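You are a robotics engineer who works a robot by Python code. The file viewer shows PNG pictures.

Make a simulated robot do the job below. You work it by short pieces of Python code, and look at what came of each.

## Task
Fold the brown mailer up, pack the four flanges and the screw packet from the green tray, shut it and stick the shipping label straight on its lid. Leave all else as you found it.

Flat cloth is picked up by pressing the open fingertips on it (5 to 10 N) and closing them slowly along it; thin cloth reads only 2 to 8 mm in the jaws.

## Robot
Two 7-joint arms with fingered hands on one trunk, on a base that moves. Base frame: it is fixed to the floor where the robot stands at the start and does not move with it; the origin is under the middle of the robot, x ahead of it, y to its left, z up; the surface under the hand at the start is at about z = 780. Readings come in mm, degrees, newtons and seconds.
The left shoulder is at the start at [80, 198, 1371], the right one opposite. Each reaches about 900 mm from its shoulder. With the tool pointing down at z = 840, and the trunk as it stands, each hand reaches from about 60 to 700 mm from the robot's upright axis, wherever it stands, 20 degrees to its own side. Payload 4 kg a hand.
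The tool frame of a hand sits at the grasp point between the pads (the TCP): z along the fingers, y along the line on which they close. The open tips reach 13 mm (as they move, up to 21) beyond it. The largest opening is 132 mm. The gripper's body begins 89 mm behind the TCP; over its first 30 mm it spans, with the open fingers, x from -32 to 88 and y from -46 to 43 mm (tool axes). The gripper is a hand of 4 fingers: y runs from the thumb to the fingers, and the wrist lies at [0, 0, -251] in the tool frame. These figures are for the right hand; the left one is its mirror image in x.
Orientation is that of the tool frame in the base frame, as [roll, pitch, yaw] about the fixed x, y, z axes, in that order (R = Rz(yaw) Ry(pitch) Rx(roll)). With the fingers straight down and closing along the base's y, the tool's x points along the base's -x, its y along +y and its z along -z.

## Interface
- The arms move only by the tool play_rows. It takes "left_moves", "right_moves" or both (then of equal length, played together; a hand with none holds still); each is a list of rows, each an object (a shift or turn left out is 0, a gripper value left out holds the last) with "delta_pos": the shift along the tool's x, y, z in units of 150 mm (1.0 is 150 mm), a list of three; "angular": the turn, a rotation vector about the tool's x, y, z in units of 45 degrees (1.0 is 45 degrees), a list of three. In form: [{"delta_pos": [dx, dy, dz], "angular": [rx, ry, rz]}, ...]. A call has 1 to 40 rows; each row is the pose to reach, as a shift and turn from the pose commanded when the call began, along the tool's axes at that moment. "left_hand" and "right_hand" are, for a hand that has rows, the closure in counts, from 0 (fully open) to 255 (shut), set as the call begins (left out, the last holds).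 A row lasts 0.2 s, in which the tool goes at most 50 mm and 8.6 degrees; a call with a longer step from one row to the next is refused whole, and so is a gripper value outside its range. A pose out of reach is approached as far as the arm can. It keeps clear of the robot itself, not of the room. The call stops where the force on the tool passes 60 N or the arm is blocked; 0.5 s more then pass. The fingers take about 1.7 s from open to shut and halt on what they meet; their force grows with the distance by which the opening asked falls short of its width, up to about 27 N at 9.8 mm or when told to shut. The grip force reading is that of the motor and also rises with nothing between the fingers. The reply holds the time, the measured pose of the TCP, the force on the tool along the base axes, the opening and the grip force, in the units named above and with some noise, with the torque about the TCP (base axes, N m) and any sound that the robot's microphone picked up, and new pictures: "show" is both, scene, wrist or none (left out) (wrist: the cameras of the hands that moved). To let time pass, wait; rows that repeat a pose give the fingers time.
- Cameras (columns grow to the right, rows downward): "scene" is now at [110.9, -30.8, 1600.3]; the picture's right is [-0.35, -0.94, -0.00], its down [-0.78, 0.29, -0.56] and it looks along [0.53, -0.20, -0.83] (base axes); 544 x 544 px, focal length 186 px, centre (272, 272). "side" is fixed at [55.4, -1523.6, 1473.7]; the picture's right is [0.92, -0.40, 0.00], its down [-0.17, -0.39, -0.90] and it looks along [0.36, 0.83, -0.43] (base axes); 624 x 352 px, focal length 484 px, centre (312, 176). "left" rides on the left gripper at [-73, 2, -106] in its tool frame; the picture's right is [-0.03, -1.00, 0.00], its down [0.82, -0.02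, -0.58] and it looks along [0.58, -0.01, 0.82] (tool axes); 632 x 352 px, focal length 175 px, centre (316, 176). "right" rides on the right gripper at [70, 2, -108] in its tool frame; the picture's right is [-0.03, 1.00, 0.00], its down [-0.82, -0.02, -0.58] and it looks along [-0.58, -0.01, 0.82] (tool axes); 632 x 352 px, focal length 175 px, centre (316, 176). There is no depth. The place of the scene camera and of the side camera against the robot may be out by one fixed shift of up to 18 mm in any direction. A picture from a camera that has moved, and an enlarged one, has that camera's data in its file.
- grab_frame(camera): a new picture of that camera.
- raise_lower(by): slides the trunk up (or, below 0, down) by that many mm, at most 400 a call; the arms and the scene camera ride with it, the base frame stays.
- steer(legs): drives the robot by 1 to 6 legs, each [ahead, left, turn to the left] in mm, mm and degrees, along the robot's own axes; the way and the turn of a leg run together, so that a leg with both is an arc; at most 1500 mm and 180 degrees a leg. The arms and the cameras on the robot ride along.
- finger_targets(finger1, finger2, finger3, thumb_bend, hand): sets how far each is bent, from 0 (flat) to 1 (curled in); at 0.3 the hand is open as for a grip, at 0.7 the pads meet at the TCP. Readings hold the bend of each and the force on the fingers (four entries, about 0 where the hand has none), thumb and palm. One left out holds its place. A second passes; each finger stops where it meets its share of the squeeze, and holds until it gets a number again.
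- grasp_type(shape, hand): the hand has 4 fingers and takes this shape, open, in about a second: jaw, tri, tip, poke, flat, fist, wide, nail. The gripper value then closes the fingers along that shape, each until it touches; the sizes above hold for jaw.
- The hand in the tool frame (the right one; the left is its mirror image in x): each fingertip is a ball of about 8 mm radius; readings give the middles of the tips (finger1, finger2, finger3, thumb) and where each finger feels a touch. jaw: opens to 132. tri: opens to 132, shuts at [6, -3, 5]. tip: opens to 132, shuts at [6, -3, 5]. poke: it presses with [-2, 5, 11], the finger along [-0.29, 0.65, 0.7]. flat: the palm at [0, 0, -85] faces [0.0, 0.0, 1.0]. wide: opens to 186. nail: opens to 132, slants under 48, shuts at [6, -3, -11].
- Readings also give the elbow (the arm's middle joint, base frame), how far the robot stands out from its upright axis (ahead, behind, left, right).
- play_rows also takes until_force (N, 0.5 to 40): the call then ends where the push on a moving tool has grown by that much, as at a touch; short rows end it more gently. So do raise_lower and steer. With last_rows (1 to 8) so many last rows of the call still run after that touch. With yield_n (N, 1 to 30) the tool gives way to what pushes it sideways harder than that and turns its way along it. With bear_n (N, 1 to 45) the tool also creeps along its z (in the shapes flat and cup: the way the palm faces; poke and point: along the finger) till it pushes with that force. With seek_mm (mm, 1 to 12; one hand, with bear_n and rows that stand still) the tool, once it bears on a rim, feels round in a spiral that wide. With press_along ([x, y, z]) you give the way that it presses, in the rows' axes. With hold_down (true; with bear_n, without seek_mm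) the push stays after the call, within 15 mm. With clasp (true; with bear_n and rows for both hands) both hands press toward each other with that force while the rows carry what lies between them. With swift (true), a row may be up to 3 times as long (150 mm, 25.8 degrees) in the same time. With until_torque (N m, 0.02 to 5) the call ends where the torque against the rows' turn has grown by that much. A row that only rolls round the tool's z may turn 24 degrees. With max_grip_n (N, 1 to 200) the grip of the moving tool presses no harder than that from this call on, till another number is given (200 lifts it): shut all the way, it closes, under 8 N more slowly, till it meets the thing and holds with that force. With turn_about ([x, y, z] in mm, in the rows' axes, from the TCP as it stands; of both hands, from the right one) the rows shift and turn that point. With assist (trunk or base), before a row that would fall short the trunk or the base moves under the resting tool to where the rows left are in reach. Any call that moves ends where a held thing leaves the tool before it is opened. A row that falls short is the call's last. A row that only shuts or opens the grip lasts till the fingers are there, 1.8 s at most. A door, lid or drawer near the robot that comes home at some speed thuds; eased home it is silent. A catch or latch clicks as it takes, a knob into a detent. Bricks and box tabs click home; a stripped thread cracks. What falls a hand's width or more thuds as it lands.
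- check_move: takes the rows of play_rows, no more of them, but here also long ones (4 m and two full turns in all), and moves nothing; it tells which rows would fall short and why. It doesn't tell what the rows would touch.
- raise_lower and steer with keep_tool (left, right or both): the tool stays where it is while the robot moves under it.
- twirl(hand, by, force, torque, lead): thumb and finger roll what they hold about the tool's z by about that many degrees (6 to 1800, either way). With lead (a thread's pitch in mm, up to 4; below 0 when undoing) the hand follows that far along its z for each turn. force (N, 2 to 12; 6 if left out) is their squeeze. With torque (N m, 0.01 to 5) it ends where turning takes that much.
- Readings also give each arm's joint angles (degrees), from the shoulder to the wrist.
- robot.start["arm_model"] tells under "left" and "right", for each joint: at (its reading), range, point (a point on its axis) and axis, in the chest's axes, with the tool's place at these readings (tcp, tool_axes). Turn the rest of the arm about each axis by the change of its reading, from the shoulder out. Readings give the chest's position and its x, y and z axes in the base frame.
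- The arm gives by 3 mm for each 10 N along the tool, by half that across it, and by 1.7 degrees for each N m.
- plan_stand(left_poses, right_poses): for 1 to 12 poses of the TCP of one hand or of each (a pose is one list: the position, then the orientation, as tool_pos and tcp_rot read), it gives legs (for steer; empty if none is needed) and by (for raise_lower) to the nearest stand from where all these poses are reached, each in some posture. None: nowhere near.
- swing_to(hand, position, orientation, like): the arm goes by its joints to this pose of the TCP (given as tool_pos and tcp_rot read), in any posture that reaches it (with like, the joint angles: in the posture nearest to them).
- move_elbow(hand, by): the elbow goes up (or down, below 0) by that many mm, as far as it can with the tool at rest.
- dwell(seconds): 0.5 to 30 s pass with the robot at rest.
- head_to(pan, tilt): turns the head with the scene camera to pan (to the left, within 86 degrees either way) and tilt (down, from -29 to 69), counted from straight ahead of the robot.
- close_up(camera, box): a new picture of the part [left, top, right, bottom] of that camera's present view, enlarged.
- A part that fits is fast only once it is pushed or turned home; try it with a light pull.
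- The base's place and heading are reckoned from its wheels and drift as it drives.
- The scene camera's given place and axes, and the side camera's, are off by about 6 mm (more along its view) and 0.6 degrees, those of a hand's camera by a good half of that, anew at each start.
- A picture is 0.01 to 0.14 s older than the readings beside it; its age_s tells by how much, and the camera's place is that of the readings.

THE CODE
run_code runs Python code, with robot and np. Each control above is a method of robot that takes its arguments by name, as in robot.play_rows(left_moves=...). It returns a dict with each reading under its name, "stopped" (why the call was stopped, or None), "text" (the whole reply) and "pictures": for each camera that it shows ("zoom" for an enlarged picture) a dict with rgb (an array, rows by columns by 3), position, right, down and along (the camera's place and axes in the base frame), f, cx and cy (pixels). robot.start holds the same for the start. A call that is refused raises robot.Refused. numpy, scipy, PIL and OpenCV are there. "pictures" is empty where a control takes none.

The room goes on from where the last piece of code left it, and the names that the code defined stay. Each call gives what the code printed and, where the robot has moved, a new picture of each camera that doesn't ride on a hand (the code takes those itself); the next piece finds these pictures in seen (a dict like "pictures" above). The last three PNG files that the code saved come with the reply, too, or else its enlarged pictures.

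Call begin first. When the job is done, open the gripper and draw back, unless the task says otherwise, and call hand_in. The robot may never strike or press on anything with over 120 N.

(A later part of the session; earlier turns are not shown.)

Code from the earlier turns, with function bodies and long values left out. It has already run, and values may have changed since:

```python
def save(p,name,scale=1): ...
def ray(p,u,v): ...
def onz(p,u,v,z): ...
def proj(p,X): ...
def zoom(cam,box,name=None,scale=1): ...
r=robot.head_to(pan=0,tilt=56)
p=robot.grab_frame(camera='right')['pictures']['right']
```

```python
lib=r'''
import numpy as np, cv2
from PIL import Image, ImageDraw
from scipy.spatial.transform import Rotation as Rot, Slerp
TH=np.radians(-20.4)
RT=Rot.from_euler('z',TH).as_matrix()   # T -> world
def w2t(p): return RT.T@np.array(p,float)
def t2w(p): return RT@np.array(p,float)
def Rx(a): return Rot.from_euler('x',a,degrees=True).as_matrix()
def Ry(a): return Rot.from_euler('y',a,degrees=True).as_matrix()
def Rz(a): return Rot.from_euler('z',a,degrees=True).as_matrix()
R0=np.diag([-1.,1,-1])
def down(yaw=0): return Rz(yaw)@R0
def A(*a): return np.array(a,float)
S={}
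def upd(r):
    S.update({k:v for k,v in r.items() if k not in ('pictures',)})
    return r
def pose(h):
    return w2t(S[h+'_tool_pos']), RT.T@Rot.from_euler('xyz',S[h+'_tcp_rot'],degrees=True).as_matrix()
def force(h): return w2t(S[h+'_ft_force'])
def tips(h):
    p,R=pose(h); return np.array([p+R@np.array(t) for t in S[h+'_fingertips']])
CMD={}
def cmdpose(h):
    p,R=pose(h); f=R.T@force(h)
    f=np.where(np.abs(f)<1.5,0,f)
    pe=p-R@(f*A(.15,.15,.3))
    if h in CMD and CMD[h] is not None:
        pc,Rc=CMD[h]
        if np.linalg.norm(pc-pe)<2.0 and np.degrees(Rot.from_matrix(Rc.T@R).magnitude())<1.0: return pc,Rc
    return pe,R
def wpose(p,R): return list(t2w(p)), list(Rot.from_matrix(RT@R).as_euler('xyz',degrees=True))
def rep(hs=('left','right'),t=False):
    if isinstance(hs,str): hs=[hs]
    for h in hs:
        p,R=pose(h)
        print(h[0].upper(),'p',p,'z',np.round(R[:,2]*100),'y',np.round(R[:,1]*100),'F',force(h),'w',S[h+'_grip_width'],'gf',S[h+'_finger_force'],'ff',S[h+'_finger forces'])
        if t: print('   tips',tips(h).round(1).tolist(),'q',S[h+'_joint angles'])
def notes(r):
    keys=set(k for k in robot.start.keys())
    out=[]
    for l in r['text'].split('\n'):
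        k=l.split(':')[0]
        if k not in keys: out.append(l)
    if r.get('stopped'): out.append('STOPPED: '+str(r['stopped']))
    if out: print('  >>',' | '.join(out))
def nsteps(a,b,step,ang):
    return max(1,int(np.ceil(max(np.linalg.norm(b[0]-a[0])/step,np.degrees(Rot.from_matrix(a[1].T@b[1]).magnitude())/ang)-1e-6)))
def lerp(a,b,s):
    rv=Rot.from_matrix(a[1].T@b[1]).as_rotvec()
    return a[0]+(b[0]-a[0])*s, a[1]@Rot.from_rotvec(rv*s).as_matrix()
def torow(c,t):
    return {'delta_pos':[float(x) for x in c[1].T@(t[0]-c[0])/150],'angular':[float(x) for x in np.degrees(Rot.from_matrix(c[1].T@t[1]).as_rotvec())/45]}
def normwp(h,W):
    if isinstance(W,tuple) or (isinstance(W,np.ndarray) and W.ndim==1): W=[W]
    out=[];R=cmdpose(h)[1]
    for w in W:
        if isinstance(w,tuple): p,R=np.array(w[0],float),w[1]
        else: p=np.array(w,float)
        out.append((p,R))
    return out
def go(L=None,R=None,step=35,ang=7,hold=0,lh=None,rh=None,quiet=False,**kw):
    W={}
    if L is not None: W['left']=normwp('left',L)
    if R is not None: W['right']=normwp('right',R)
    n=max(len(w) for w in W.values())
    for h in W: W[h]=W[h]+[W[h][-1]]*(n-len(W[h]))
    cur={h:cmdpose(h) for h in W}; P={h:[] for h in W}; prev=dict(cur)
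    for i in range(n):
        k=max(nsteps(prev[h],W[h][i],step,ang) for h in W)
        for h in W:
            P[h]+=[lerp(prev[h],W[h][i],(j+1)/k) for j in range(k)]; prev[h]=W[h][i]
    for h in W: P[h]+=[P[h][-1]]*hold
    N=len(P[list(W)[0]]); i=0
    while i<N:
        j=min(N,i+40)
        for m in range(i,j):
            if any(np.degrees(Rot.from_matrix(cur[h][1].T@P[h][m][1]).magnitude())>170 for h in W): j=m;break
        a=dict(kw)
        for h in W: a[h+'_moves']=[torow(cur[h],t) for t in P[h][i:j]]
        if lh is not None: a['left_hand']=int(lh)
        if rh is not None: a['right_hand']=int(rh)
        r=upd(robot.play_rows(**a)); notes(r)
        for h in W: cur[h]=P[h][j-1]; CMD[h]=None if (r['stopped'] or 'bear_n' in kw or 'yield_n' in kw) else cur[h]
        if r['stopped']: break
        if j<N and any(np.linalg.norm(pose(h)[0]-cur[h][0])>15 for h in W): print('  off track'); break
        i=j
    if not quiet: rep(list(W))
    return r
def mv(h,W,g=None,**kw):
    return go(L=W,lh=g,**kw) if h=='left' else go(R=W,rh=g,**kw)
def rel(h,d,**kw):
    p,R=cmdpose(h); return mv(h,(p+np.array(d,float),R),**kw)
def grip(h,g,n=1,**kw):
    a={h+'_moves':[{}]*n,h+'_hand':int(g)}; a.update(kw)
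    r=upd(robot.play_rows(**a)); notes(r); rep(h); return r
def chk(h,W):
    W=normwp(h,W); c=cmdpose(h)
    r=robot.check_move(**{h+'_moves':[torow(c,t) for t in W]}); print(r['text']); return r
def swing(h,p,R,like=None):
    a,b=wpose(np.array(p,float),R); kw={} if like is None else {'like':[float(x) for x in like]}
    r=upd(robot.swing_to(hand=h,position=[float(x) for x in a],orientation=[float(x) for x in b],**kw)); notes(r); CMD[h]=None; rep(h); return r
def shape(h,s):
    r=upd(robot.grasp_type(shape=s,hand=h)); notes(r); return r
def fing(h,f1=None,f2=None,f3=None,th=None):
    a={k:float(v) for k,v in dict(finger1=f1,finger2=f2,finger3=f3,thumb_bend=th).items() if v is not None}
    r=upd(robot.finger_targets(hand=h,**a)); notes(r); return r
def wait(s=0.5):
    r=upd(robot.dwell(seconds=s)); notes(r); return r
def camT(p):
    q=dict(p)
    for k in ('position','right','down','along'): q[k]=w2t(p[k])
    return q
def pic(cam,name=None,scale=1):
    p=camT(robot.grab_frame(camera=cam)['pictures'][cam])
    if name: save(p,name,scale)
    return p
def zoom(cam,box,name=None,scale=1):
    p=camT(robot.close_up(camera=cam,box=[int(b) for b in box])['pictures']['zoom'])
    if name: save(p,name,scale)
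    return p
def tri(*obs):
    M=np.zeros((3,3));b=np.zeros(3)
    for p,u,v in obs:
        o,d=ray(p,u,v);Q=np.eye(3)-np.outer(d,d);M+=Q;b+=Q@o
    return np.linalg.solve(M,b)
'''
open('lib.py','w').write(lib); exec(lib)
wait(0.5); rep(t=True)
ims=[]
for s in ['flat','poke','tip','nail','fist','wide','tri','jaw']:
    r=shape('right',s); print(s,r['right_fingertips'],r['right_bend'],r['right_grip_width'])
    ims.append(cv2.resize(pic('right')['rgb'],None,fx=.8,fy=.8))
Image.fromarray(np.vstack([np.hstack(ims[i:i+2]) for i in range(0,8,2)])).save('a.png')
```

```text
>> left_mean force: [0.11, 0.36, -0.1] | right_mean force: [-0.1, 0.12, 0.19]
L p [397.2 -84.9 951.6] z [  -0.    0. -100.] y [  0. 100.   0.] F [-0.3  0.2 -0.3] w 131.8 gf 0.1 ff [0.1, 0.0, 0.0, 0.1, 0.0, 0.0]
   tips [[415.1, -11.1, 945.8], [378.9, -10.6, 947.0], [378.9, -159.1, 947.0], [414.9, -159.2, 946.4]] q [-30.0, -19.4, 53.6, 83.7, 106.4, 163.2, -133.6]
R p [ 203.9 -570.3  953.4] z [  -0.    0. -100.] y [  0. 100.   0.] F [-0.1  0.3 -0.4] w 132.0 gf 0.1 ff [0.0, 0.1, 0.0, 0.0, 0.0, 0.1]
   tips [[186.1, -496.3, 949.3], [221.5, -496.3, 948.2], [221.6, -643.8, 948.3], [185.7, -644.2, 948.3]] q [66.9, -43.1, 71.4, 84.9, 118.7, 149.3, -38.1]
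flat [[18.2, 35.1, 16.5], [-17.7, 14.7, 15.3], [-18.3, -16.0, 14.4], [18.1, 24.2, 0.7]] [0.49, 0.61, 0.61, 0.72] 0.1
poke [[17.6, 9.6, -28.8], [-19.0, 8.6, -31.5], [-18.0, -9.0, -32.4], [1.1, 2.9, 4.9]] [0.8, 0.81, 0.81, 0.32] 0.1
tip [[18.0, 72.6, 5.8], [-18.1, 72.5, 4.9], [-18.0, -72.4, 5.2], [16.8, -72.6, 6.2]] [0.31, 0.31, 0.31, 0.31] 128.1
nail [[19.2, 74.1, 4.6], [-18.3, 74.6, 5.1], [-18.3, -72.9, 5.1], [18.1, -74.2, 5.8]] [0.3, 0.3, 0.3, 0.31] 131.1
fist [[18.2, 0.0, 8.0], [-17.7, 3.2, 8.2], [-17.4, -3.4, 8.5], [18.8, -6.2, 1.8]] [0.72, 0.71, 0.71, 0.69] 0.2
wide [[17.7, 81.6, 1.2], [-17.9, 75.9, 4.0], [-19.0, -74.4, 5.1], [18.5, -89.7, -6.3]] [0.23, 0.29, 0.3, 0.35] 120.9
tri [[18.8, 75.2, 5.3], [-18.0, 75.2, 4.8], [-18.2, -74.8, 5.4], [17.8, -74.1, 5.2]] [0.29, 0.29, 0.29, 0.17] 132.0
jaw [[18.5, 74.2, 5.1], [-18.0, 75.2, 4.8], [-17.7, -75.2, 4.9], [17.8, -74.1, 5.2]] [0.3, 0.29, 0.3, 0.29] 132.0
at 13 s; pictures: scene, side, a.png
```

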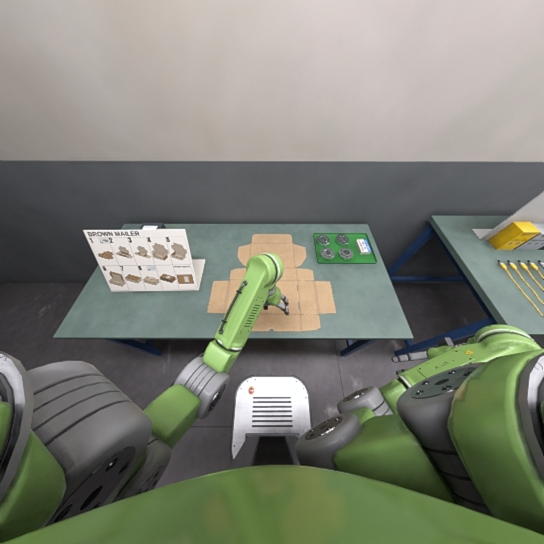

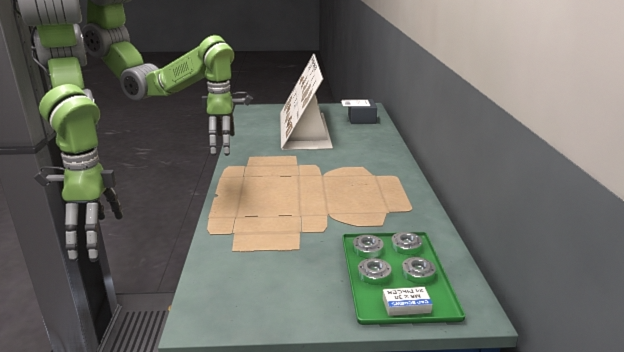

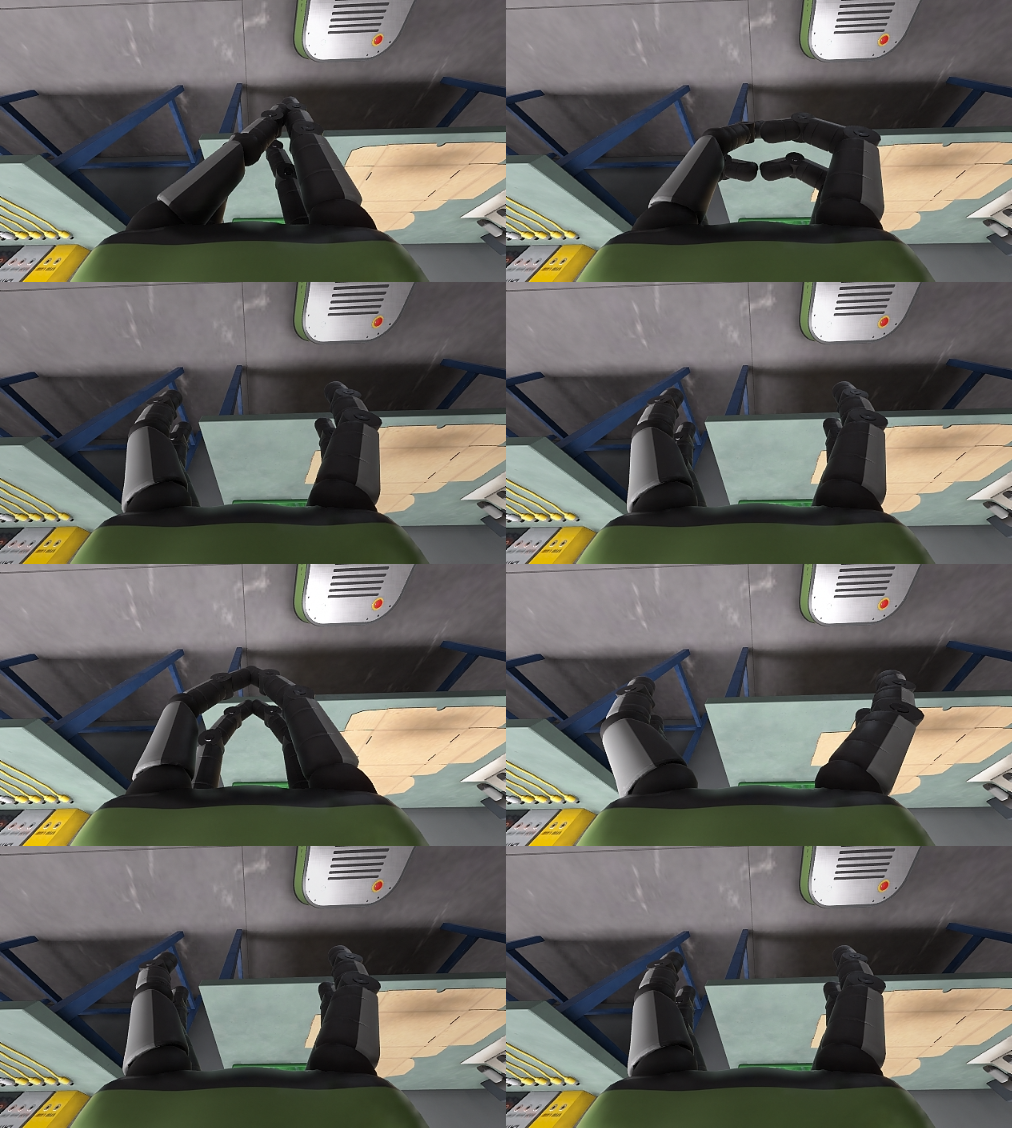

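```python
ims=[]
for s in ['jaw','nail']:
    shape('right',s)
    for g in [0,60,120,150,170,190,210,230,255]:
        r=upd(robot.play_rows(right_moves=[{}]*3,right_hand=g)); print(s,g,r['right_fingertips'],r['right_bend'],r['right_grip_width'],r['right_finger_force'])
        if g in (170,255): ims.append(zoom('right',[200,60,432,290])['rgb'])
shape('right','jaw');wait(1)
for b in [0,0.15,0.3,0.45,0.6,0.7,0.85,1.0]:
    fing('right',b,b,0.1,0.1); r=wait(0.5); print(b,r['right_fingertips'],r['right_bend'])
shape('right','jaw')
Image.fromarray(np.vstack([np.hstack(ims[i:i+2]) for i in range(0,4,2)])).save('a.png')
```

```text
jaw 0 [[18.5, 74.2, 5.1], [-18.0, 75.2, 4.8], [-17.7, -75.2, 4.9], [17.8, -74.1, 5.2]] [0.3, 0.29, 0.3, 0.29] 132.0 0.0
jaw 60 [[18.7, 57.9, 5.6], [-18.5, 57.6, 4.8], [-17.7, -58.3, 5.0], [18.3, -59.0, 4.9]] [0.4, 0.39, 0.39, 0.41] 99.6 0.0
jaw 120 [[18.4, 42.3, 4.8], [-17.7, 42.4, 5.1], [-18.2, -42.3, 5.1], [18.3, -43.2, 5.6]] [0.49, 0.49, 0.49, 0.49] 69.3 0.0
jaw 150 [[17.2, 35.1, 4.6], [-17.8, 35.7, 4.8], [-18.0, -35.7, 4.5], [17.9, -35.4, 5.6]] [0.54, 0.53, 0.54, 0.54] 54.3 0.0
jaw 170 [[17.9, 29.1, 6.6], [-18.5, 30.2, 4.7], [-18.3, -30.1, 4.5], [18.0, -29.5, 4.7]] [0.57, 0.57, 0.57, 0.57] 43.7 0.0
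jaw 190 [[18.0, 23.8, 5.3], [-18.2, 23.8, 5.2], [-18.8, -25.5, 4.7], [17.9, -25.3, 4.3]] [0.6, 0.6, 0.6, 0.6] 32.5 0.0
jaw 210 [[17.5, 18.0, 5.2], [-18.3, 18.3, 4.7], [-18.2, -18.4, 5.2], [18.0, -18.8, 5.0]] [0.64, 0.64, 0.64, 0.63] 22.8 0.1
jaw 230 [[18.3, 13.8, 5.0], [-19.0, 13.4, 4.2], [-18.7, -14.6, 5.5], [18.2, -14.4, 5.3]] [0.67, 0.66, 0.66, 0.66] 13.4 0.1
jaw 255 [[18.3, 5.8, 4.6], [-18.0, 3.9, 5.1], [-17.2, -5.5, 4.7], [18.4, -2.9, 4.7]] [0.71, 0.72, 0.71, 0.7] 0.2 26.9
nail 0 [[17.8, 74.3, 4.7], [-18.2, 73.9, 4.6], [-17.7, -74.1, 5.0], [17.8, -73.1, 4.3]] [0.3, 0.3, 0.3, 0.3] 131.2 0.1
nail 60 [[18.4, 58.0, 6.3], [-18.2, 58.0, 6.2], [-18.6, -58.1, 6.5], [17.7, -58.4, 6.4]] [0.4, 0.4, 0.4, 0.41] 100.0 0.1
nail 120 [[18.6, 42.3, 4.6], [-17.7, 42.0, 3.4], [-18.1, -43.4, 3.7], [18.4, -42.8, 4.0]] [0.5, 0.5, 0.49, 0.47] 70.0 0.1
nail 150 [[17.7, 33.8, -5.8], [-18.4, 35.2, -6.6], [-18.1, -34.4, -7.1], [17.8, -35.6, -5.8]] [0.56, 0.56, 0.56, 0.4] 52.8 0.1
nail 170 [[17.8, 28.8, -9.8], [-17.8, 29.4, -11.5], [-18.6, -30.1, -11.3], [17.7, -30.7, -10.0]] [0.61, 0.61, 0.6, 0.43] 41.7 0.1
nail 190 [[17.6, 23.6, -10.9], [-18.6, 24.6, -11.1], [-18.4, -24.5, -10.8], [18.2, -23.7, -11.0]] [0.65, 0.64, 0.65, 0.49] 31.7 0.1
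nail 210 [[18.6, 18.8, -11.1], [-18.0, 18.9, -10.3], [-18.1, -19.6, -11.3], [18.3, -20.1, -10.9]] [0.69, 0.69, 0.69, 0.52] 22.7 0.0
nail 230 [[18.0, 13.4, -11.2], [-18.4, 14.2, -10.4], [-18.5, -13.9, -11.1], [18.1, -14.9, -10.4]] [0.72, 0.72, 0.72, 0.56] 12.1 0.0
nail 255 [[18.5, 4.0, -12.2], [-17.9, 4.7, -11.6], [-18.0, -4.4, -12.8], [17.9, -5.7, -12.2]] [0.76, 0.76, 0.76, 0.86] 0.4 27.0
  >> left_mean force: [-0.04, 0.22, -0.14] | right_mean force: [0.15, -0.16, -0.14]
  >> left_mean force: [0.1, 0.0, 0.06] | right_mean force: [-0.15, -0.15, 0.04]
  >> left_mean force: [-0.03, -0.24, 0.43] | right_mean force: [-0.04, 0.36, 0.1]
0 [[18.0, 103.4, -13.1], [-18.3, 102.8, -11.5], [-17.8, -94.5, -5.7], [18.2, -93.6, -6.0]] [0.0, 0.0, 0.11, 0.08]
  >> left_mean force: [-0.01, -0.31, -0.04] | right_mean force: [-0.1, 0.0, 0.0]
  >> left_mean force: [-0.21, -0.27, -0.01] | right_mean force: [-0.23, -0.27, 0.06]
0.15 [[18.1, 89.1, -2.3], [-17.8, 93.0, -4.0], [-17.8, -94.5, -5.7], [18.2, -93.6, -6.0]] [0.15, 0.1, 0.11, 0.08]
  >> left_mean force: [0.16, -0.01, 0.03] | right_mean force: [0.18, -0.15, -0.27]
  >> left_mean force: [0.28, -0.39, 0.01] | right_mean force: [-0.1, -0.14, -0.26]
0.3 [[17.9, 74.3, 5.2], [-18.0, 73.7, 5.5], [-17.8, -94.5, -5.7], [18.2, -93.6, -6.0]] [0.3, 0.3, 0.11, 0.07]
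  >> left_mean force: [0.16, -0.1, 0.07] | right_mean force: [-0.17, 0.2, 0.14]
  >> left_mean force: [0.21, 0.27, -0.03] | right_mean force: [0.07, 0.5, 0.32]
0.45 [[17.7, 49.2, 4.4], [-18.2, 49.1, 4.4], [-17.8, -94.5, -5.7], [18.2, -93.6, -6.0]] [0.45, 0.45, 0.11, 0.28]
  >> left_mean force: [-0.1, -0.11, 0.2] | right_mean force: [-0.26, 0.05, 0.09]
  >> left_mean force: [0.19, -0.06, -0.07] | right_mean force: [0.07, -0.14, -0.48]
0.6 [[18.0, 24.9, 4.7], [-18.2, 24.6, 5.5], [-17.8, -94.5, -5.7], [18.0, -95.1, -6.5]] [0.6, 0.6, 0.11, 0.27]
  >> left_mean force: [0.09, 0.15, 0.18] | right_mean force: [-0.02, -0.2, 0.04]
  >> left_mean force: [-0.16, 0.07, -0.48] | right_mean force: [-0.22, 0.18, 0.09]
0.7 [[18.6, 9.2, 4.6], [-17.3, 7.5, 5.2], [-17.8, -94.5, -5.7], [17.4, -97.2, -7.4]] [0.7, 0.7, 0.11, 0.14]
  >> left_mean force: [-0.14, -0.03, 0.0] | right_mean force: [-0.03, 0.09, 0.01]
  >> left_mean force: [0.42, -0.07, -0.26] | right_mean force: [-0.18, -0.25, -0.13]
0.85 [[17.9, -13.5, -16.8], [-18.1, -14.6, -16.8], [-17.8, -94.5, -5.7], [17.9, -94.5, -6.5]] [0.85, 0.85, 0.11, 0.19]
  >> left_mean force: [-0.16, -0.34, -0.24] | right_mean force: [-0.02, 0.04, 0.03]
  >> left_mean force: [0.12, 0.52, 0.0] | right_mean force: [0.1, -0.19, 0.17]
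1.0 [[18.6, -21.0, -43.7], [-18.1, -20.7, -44.1], [-17.8, -94.5, -5.7], [17.9, -94.5, -6.5]] [1.0, 1.0, 0.11, 0.14]
at 56 s; pictures: scene, side, a.png
```

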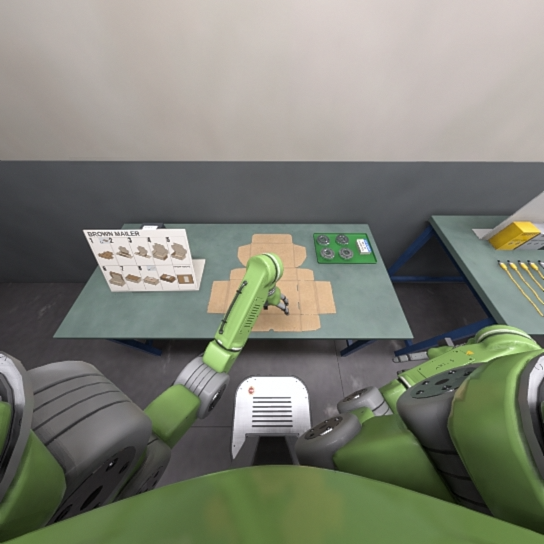

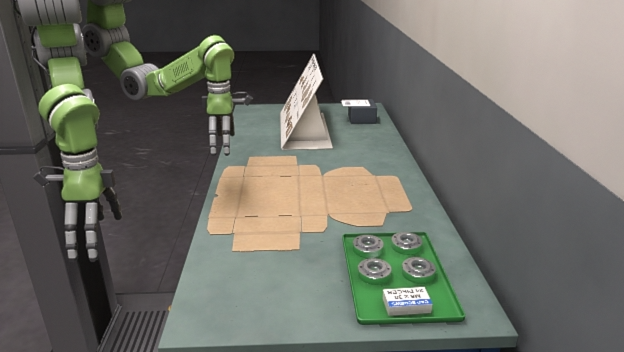

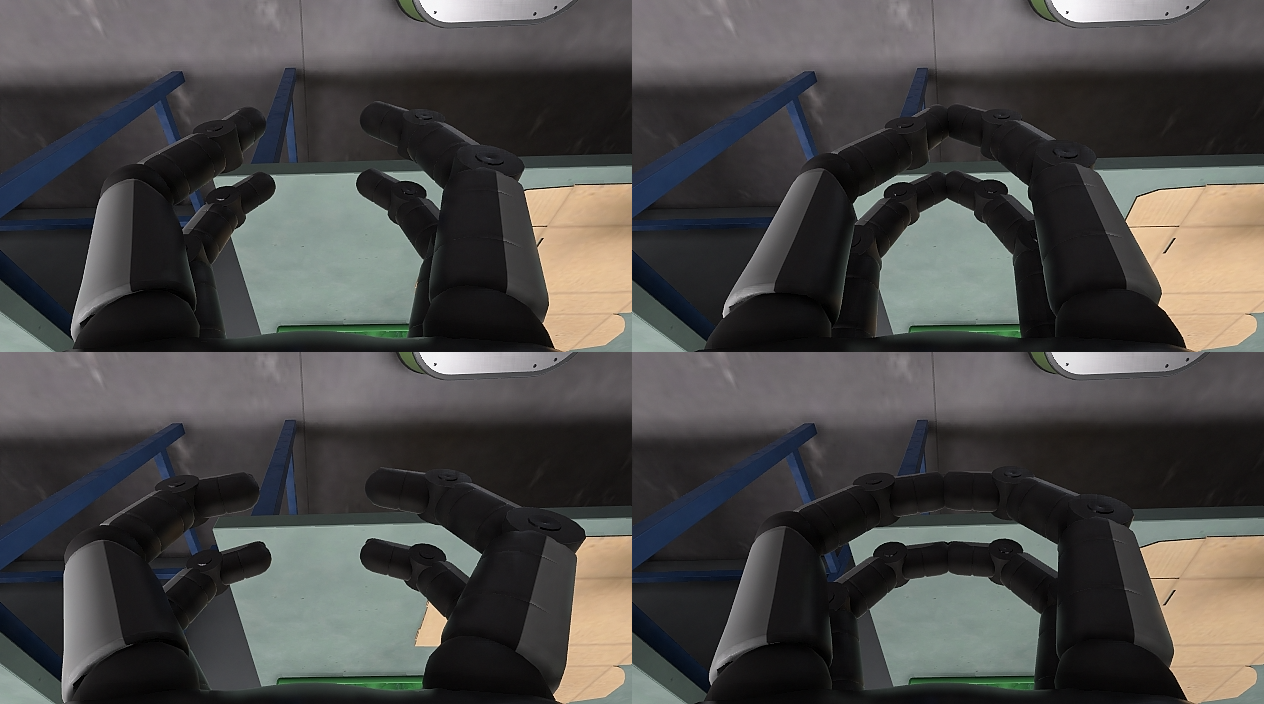

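```python
def notes(r):
    keys=set(k for k in robot.start.keys())|{'left_mean force','right_mean force'}
    out=[l for l in r['text'].split('\n') if l.split(':')[0] not in keys]
    if r.get('stopped'): out.append('STOPPED: '+str(r['stopped']))
    if out: print('  >>',' | '.join(out))
go(L=[(A(390,240,950),down(0)),(A(390,240,810),down(0))])
r=go(L=A(390,240,780),step=3,until_force=3)
print(r['text'])
wait(0.5); rep('left',True); print(S['left_mean force'])
go(L=A(390,240,900))
pb=zoom('scene',[200,220,345,345],'a.png',1.8)
```

```text
>> left joints allow a turn about the tool's z of: [20.0, -330.0]
L p [390.2 241.1 810.1] z [  -0.    0. -100.] y [  0. 100.   0.] F [ 0.4  1.  -0.5] w 131.8 gf 0.0 ff [0.0, 0.0, 0.0, 0.0, 0.0, 0.1]
  >> left_touch: [-, -, -, [-18.1, -73.9, 13.1]] | left joints allow a turn about the tool's z of: [20.0, -320.0] | stopped in row 8 (left hand): the force on the tool changed by as much as was asked; the commanded pose now lies on the row's line, as far along as the tool got | STOPPED: stopped in row 8 (left hand): the force on the tool changed by as much as was asked; the commanded pose now lies on the row's line, as far along as the tool got
L p [389.8 241.4 792.7] z [  -0.    0. -100.] y [  0. 100.   0.] F [-0.5 -0.7  1. ] w 131.9 gf 0.0 ff [0.3, 0.3, 0.3, 0.1, 0.4, 0.1]
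time: 61.9
left_tool_pos: [449.5, 90.4, 792.7]
left_tcp_rot: [180.0, -0.1, 159.5]
left_ft_force: [-0.7, -0.5, 1.0]
left_wrist_torque: [-0.04, 0.02, 0.01]
left_grip_width: 131.9
left_finger_force: 0.0
left_shape: jaw
left_bend: [0.3, 0.3, 0.3, 0.3]
left_finger forces: [0.3, 0.3, 0.3, 0.1, 0.4, 0.1]
left_fingertips: [[-17.8, 73.8, 5.9], [18.4, 74.2, 4.8], [18.2, -74.3, 4.5], [-17.8, -74.3, 5.0]]
left_touch: [-, -, -, [-18.1, -73.9, 13.1]]
left_joint angles: [26.1, -22.4, 43.8, 65.8, 146.6, 105.7, -149.5]
left_elbow: [145.4, 57.8, 1096.8]
right_tool_pos: [-7.6, -602.4, 951.5]
right_tcp_rot: [-180.0, -0.1, 159.4]
right_ft_force: [-0.9, -0.5, 0.7]
right_wrist_torque: [-0.03, -0.01, -0.02]
right_grip_width: 131.8
right_finger_force: 0.1
right_shape: jaw
right_bend: [0.3, 0.3, 0.3, 0.3]
right_finger forces: [0.1, 0.1, 0.0, 0.1, 0.1, 0.1]
right_fingertips: [[17.7, 73.7, 4.8], [-18.4, 74.2, 4.1], [-17.7, -74.6, 5.7], [18.2, -74.0, 5.6]]
right_joint angles: [67.0, -37.8, 60.4, 90.1, 119.6, 148.2, -37.4]
right_elbow: [-23.3, -306.6, 1117.9]
left joints allow a turn about the tool's z of: [20.0, -320.0]
trunk travel left (down, up): [-803.0, 37.0]
robot x, y, heading: [-30.2, -97.1, -20.5]
stands out: [475.0, 275.0, 428.0, 548.0]
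chest position: [-27.5, -101.0, 1392.8]
chest axes: [[0.9369, -0.3497, -0.001], [0.3497, 0.9369, 0.0001], [0.0009, -0.0004, 1.0]]
head pan, tilt: [0.1, 56.0]
stopped in row 8 (left hand): the force on the tool changed by as much as was asked; the commanded pose now lies on the row's line, as far along as the tool got
  >> left_touch: [-, -, -, [-17.6, -74.7, 12.4]]
L p [389.8 241.4 792.8] z [  -0.    0. -100.] y [  0. 100.   0.] F [-0.5  0.4  1.8] w 131.9 gf 0.0 ff [0.2, 0.2, 0.2, 0.0, 0.3, 0.1]
   tips [[407.7, 315.2, 786.9], [371.5, 315.6, 788.0], [371.5, 167.1, 788.3], [407.5, 167.1, 787.8]] q [26.1, -22.4, 43.8, 65.8, 146.6, 105.6, -149.5]
[-0.42, -0.23, 0.86]
  >> left joints allow a turn about the tool's z of: [10.0, -350.0]
L p [388.8 238.7 900.4] z [   0.    0. -100.] y [  0. 100.   0.] F [0.3 0.7 0.7] w 131.9 gf 0.1 ff [0.1, 0.1, 0.0, 0.0, 0.0, 0.0]
at 64 s; pictures: scene, side, a.png
```

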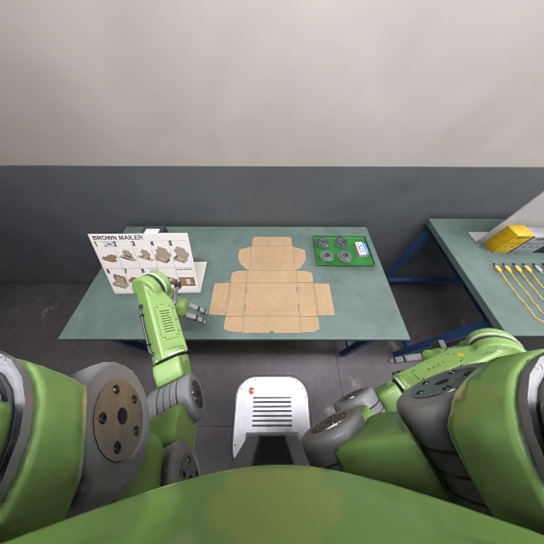

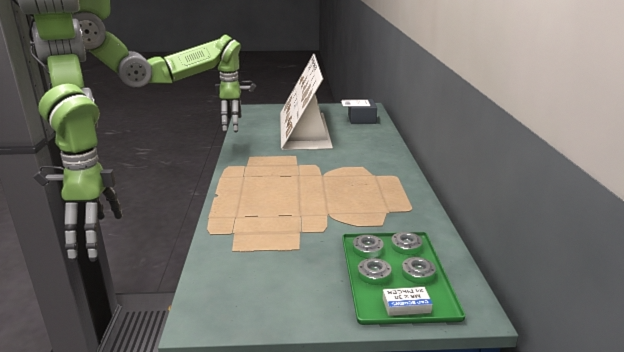

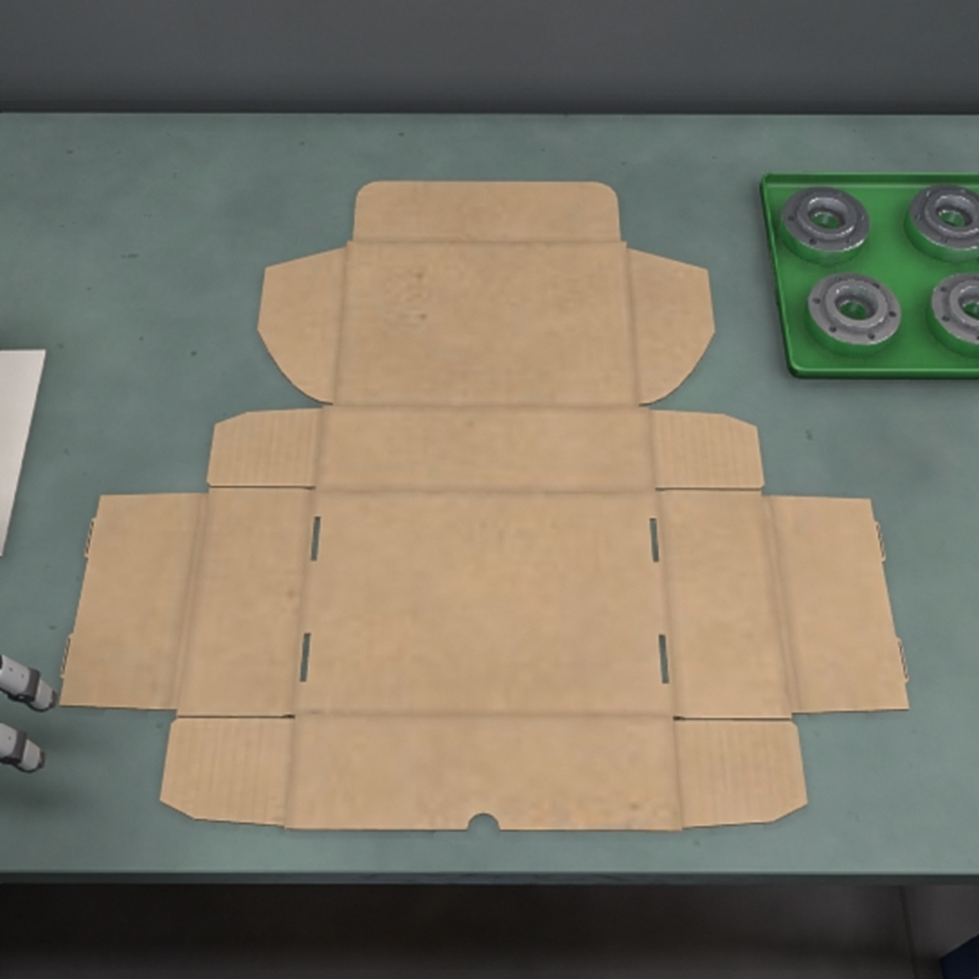

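```python
def ortho(p,x0,x1,y0,y1,z=783,s=1.5,name=None,grid=50):
    H=int((x1-x0)*s);W=int((y1-y0)*s)
    X=x1-(np.arange(H)+.5)/s; Y=y1-(np.arange(W)+.5)/s
    P=np.stack([np.repeat(X[:,None],W,1),np.repeat(Y[None],H,0),np.full((H,W),float(z))],-1)-p['position']
    a=P@p['along']; a[a<1]=1e-3
    u=p['cx']+p['f']*(P@p['right'])/a-.5; v=p['cy']+p['f']*(P@p['down'])/a-.5
    im=cv2.remap(p['rgb'],u.astype('f4'),v.astype('f4'),cv2.INTER_CUBIC)
    im=Image.fromarray(im); d=ImageDraw.Draw(im,'RGBA')
    if grid:
        for x in np.arange(np.ceil(x0/grid)*grid,x1,grid):
            d.line([(0,(x1-x)*s),(W,(x1-x)*s)],fill=(0,0,255,60)); d.text((2,(x1-x)*s),str(int(x)),fill=(255,255,0))
        for y in np.arange(np.ceil(y0/grid)*grid,y1,grid):
            d.line([((y1-y)*s,0),((y1-y)*s,H)],fill=(0,0,255,60)); d.text(((y1-y)*s+2,2),str(int(y)),fill=(255,255,0))
    if name: im.save(name)
    return im
def notes(r):
    keys=set(k for k in robot.start.keys())|{'left_mean force','right_mean force'}
    out=[l for l in r['text'].split('\n') if l.split(':')[0] not in keys and 'joints allow' not in l]
    if r.get('stopped'): out=[l for l in out if l!=r['stopped']]+['STOPPED: '+str(r['stopped'])[:110]]
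    if out: print('  >>',' | '.join(out))
ortho(pb,320,1000,-420,220,name='a.png')
# FK
AM=robot.start['arm_model']
def fk(h,q,all=False):
    m=AM[h]; R=np.eye(3); t=np.zeros(3); pts=[]
    for i in range(7):
        ax=np.array(m['axis'][i]); ax=ax/np.linalg.norm(ax); pt=np.array(m['point'][i])
        pts.append(R@pt+t)
        Ri=Rot.from_rotvec(ax*np.radians(q[i]-m['at'][i])).as_matrix()
        t=t+R@(pt-Ri@pt); R=R@Ri
    p=R@np.array(m['tcp'])+t; Rt=R@np.array(m['tool_axes']).T
    C=RT.T@np.array(S['chest axes']).T; c=w2t(S['chest position'])
    if all: return C@p+c,C@Rt,[C@x+c for x in pts]
    return C@p+c,C@Rt
for h in ('left','right'): print(fk(h,S[h+'_joint angles']),pose(h))
print(w2t(S['chest position']))
go(L=[(A(420,100,960),down(45)),(A(480,-90,960),down(90))])
rep('left',True)
p1=pic('left','b.png',2)
ortho(p1,320,1000,-420,220,name='c.png')
```

```text
(array([387.9, 239. , 900.3]), array([[-1.,  0.,  0.],
       [ 0.,  1.,  0.],
       [-0.,  0., -1.]])) (array([388.8, 238.7, 900.4]), array([[-1.,  0.,  0.],
       [ 0.,  1.,  0.],
       [ 0.,  0., -1.]]))
(array([ 200.4, -568.4,  952.6]), array([[-1.,  0., -0.],
       [ 0.,  1.,  0.],
       [ 0.,  0., -1.]])) (array([ 202.6, -567.4,  951.5]), array([[-1.,  0., -0.],
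       [ 0.,  1.,  0.],
       [ 0., -0., -1.]]))
[   9.1 -104.5 1392.9]
L p [480.8 -89.6 960.6] z [  -0.    0. -100.] y [-100.   -1.    0.] F [0.1 0.5 1.7] w 131.9 gf 0.1 ff [0.0, 0.0, 0.1, 0.0, 0.0, 0.1]
L p [480.8 -89.6 960.6] z [  -0.    0. -100.] y [-100.   -1.    0.] F [0.1 0.5 1.7] w 131.9 gf 0.1 ff [0.0, 0.0, 0.1, 0.0, 0.0, 0.1]
   tips [[406.9, -72.2, 954.9], [406.7, -108.4, 955.9], [555.2, -107.4, 955.9], [555.0, -71.4, 955.5]] q [-25.0, 0.9, 38.7, 74.8, 115.9, 152.5, -38.7]
at 68 s; pictures: scene, side, a.png, b.png, c.png
```

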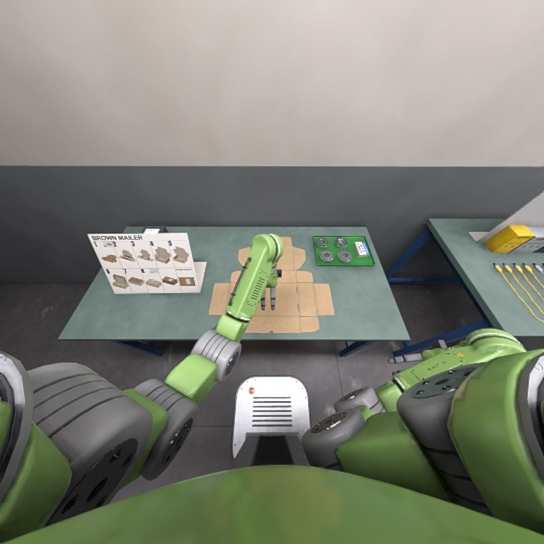

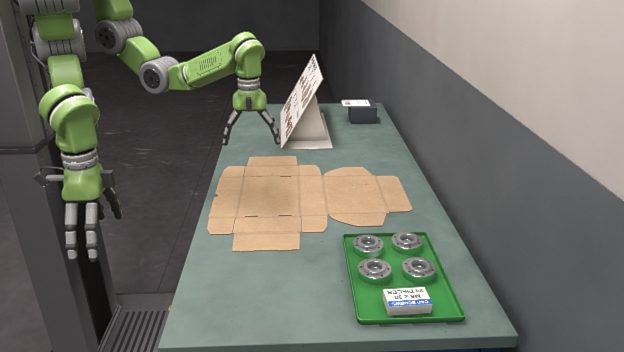

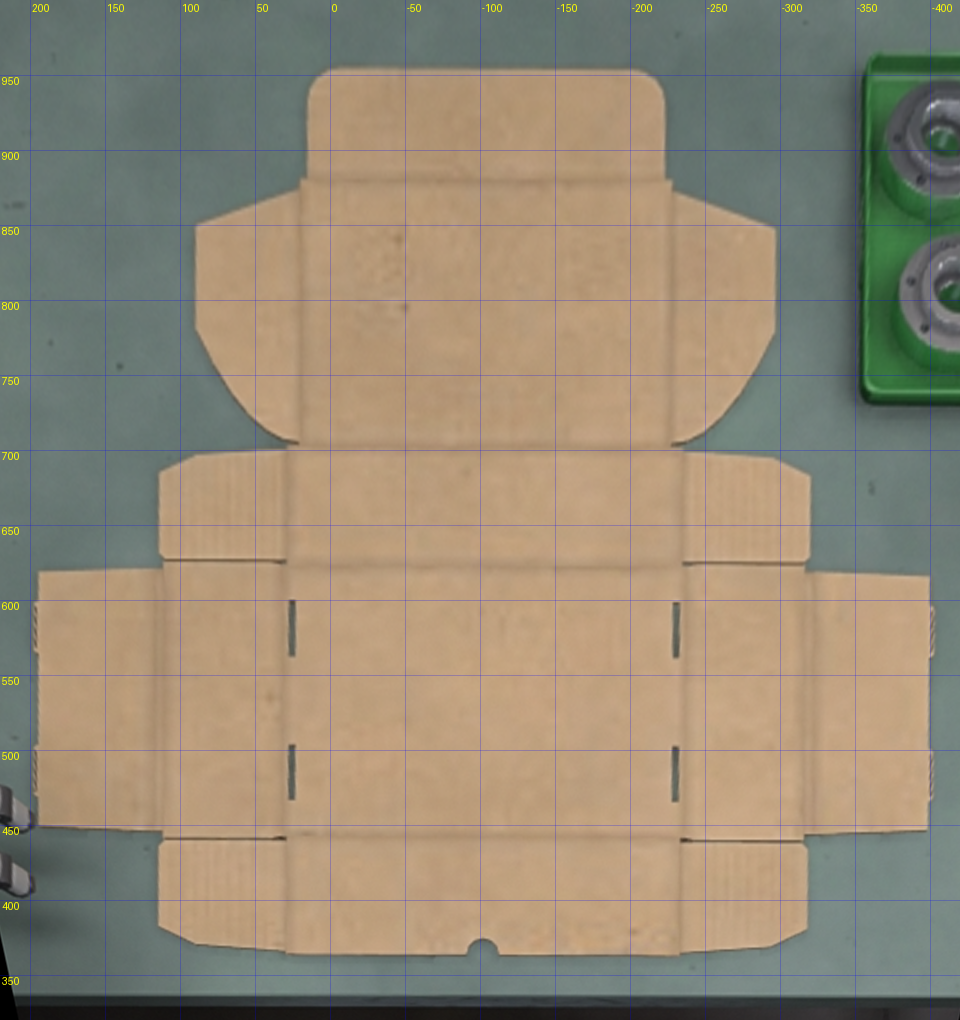

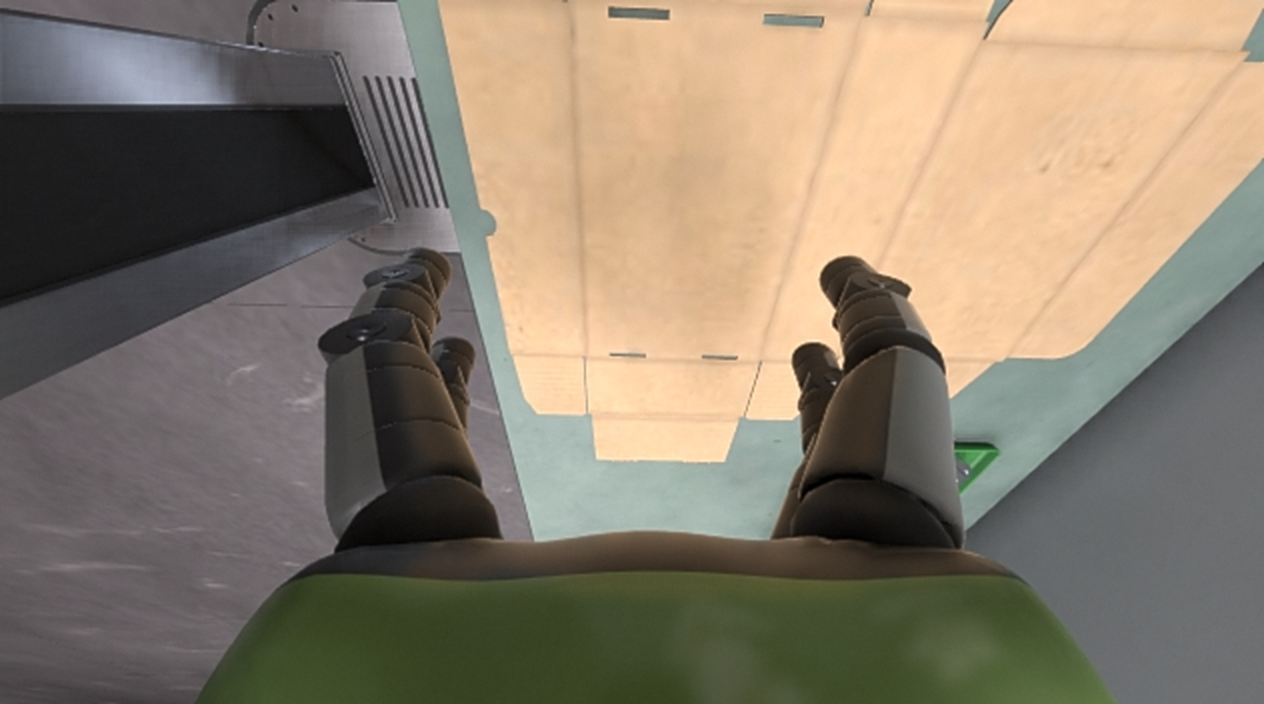

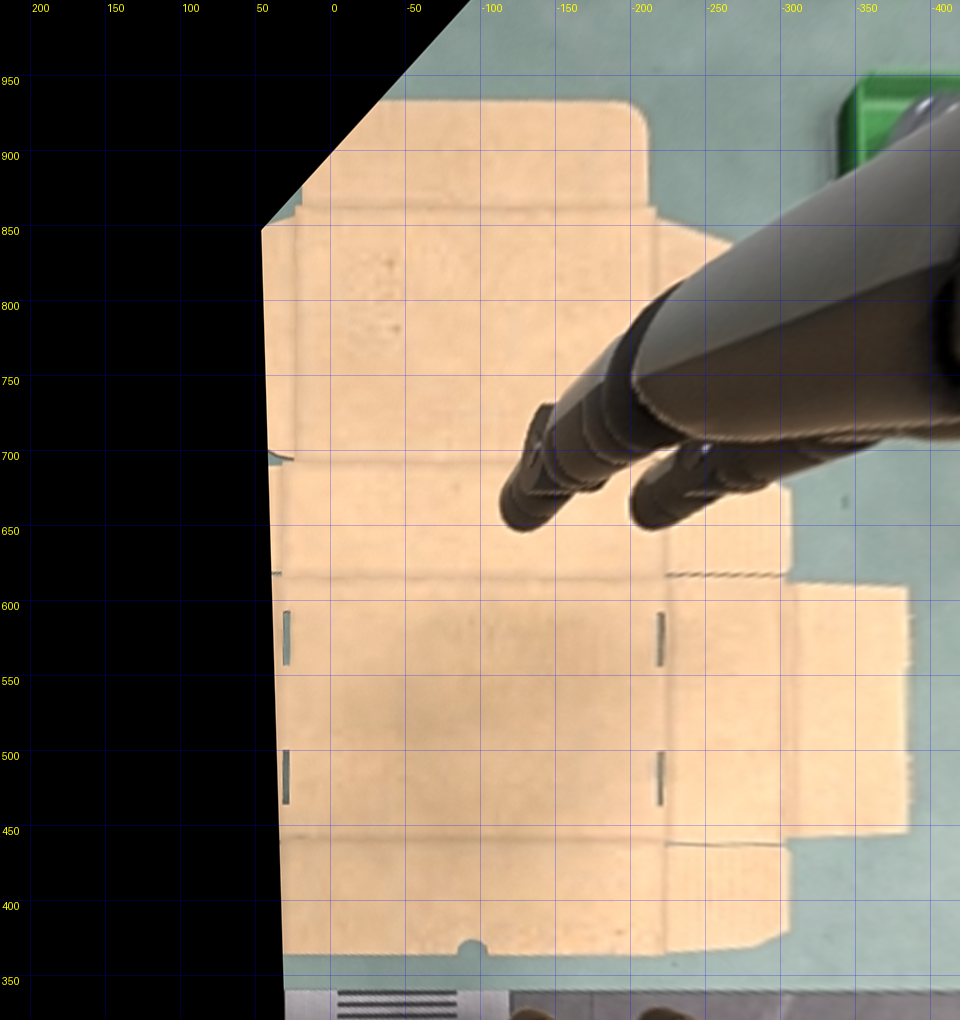

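```python
views=[('left',p1,pose('left'))]
def snap(h):
    wait(0.5); p=pic(h); views.append((h,p,pose(h)))
for p,y in [((520,-60,880),135),((520,-90,960),180),((600,-60,1020),180),((500,-20,870),90),((560,-90,940),10)]:
    go(L=(A(*p),down(y))); snap('left')
go(L=(A(400,200,960),down(60)))
go(R=[(A(350,-400,960),down(-30))])
for p,y in [((480,-120,950),0),((520,-150,880),-45),((500,-110,960),-90),((600,-130,1010),-135),((560,-110,930),-180)]:
    go(R=(A(*p),down(y))); snap('right'); print(S['right_joint angles'])
go(R=(A(400,-400,960),down(-90)))
wait(0.5)
pb=zoom('scene',[200,220,345,345])
```

```text
L p [520.4 -61.  880.6] z [  -0.    0. -100.] y [-70. -71.  -0.] F [-0.8  0.  -0.7] w 131.9 gf 0.0 ff [0.0, 0.0, 0.0, 0.0, 0.0, 0.0]
L p [521.4 -89.7 960.7] z [  -0.    1. -100.] y [   1. -100.   -1.] F [0.3 0.  0.6] w 131.9 gf 0.1 ff [0.0, 0.0, 0.1, 0.1, 0.0, 0.0]
L p [ 598.9  -61.1 1021.5] z [  -0.   -0. -100.] y [   0. -100.    0.] F [ 0.7 -0.3 -0.3] w 131.9 gf 0.0 ff [0.1, 0.0, 0.0, 0.0, 0.1, 0.1]
L p [502.2 -18.4 869.3] z [   0.    0. -100.] y [-100.    1.   -0.] F [ 0.2 -0.2 -0.1] w 131.9 gf 0.1 ff [0.1, 0.0, 0.0, 0.1, 0.0, 0.0]
L p [559.5 -92.1 940.6] z [   0.   -0. -100.] y [-18.  98.  -0.] F [-0.1 -0.   0. ] w 131.9 gf 0.1 ff [0.0, 0.0, 0.0, 0.1, 0.0, 0.0]
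L p [401.7 202.9 957.7] z [  -0.    0. -100.] y [-87.  50.   0.] F [0.2 0.2 0.1] w 131.9 gf 0.1 ff [0.0, 0.1, 0.0, 0.0, 0.1, 0.0]
R p [ 349.7 -400.2  960.1] z [   0.    0. -100.] y [50. 87.  0.] F [-0.7  0.3 -0.7] w 131.8 gf 0.0 ff [0.0, 0.1, 0.0, 0.2, 0.0, 0.1]
R p [ 479.4 -119.1  950.1] z [  -0.   -0. -100.] y [  0. 100.  -0.] F [ 0.7 -0.1  0.8] w 131.8 gf 0.0 ff [0.1, 0.0, 0.0, 0.0, 0.0, 0.1]
[-25.1, 7.0, 24.5, 84.1, 113.8, 155.1, 48.7]
R p [ 520.  -149.8  880.8] z [   0.   -0. -100.] y [71. 71. -0.] F [-0.3 -0.2  0.8] w 131.8 gf 0.0 ff [0.0, 0.0, 0.0, 0.1, 0.0, 0.0]
[-19.6, 18.2, 4.5, 81.3, 132.4, 130.8, 106.8]
R p [ 499.4 -107.9  961.5] z [   0.    0. -100.] y [100.  -0.   0.] F [-0.7  0.9  0. ] w 131.8 gf 0.0 ff [0.0, 0.1, 0.1, 0.0, 0.0, 0.0]
[-25.1, 16.5, 14.1, 86.4, 109.7, 159.8, 134.6]
  >> right hand out of reach, approached as far as the arm can: row 7 (row 7: joint 7 at its end (1 is at the shoulder); short by 8.0 mm and 3.0 degrees)
R p [ 594.3 -128.8 1006.7] z [  -0.   -0. -100.] y [ 74. -67.   0.] F [0.1 0.3 0.1] w 131.8 gf 0.0 ff [0.1, 0.0, 0.0, 0.0, 0.0, 0.0]
[-19.0, 38.5, 2.2, 75.2, 112.2, 156.7, 173.2]
  >> right hand out of reach, approached as far as the arm can: row 1 (row 1: joint 7 at its end (1 is at the shoulder); short by 12.0 mm and 6.0 degrees)
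R p [ 592.6 -129.1 1005.6] z [  -0.   -1. -100.] y [ 74. -68.   0.] F [-0.1  0.2 -0.3] w 131.8 gf 0.1 ff [0.1, 0.0, 0.0, 0.1, 0.0, 0.0]
[-19.0, 39.4, -0.1, 76.8, 111.5, 157.5, 173.0]
R p [ 400.3 -400.2  960.3] z [  -0.   -0. -100.] y [100.   0.  -0.] F [ 0.5 -1.2  0.2] w 131.8 gf 0.0 ff [0.0, 0.0, 0.1, 0.0, 0.0, 0.0]
at 101 s; pictures: scene, side, 124_zoom.png
```

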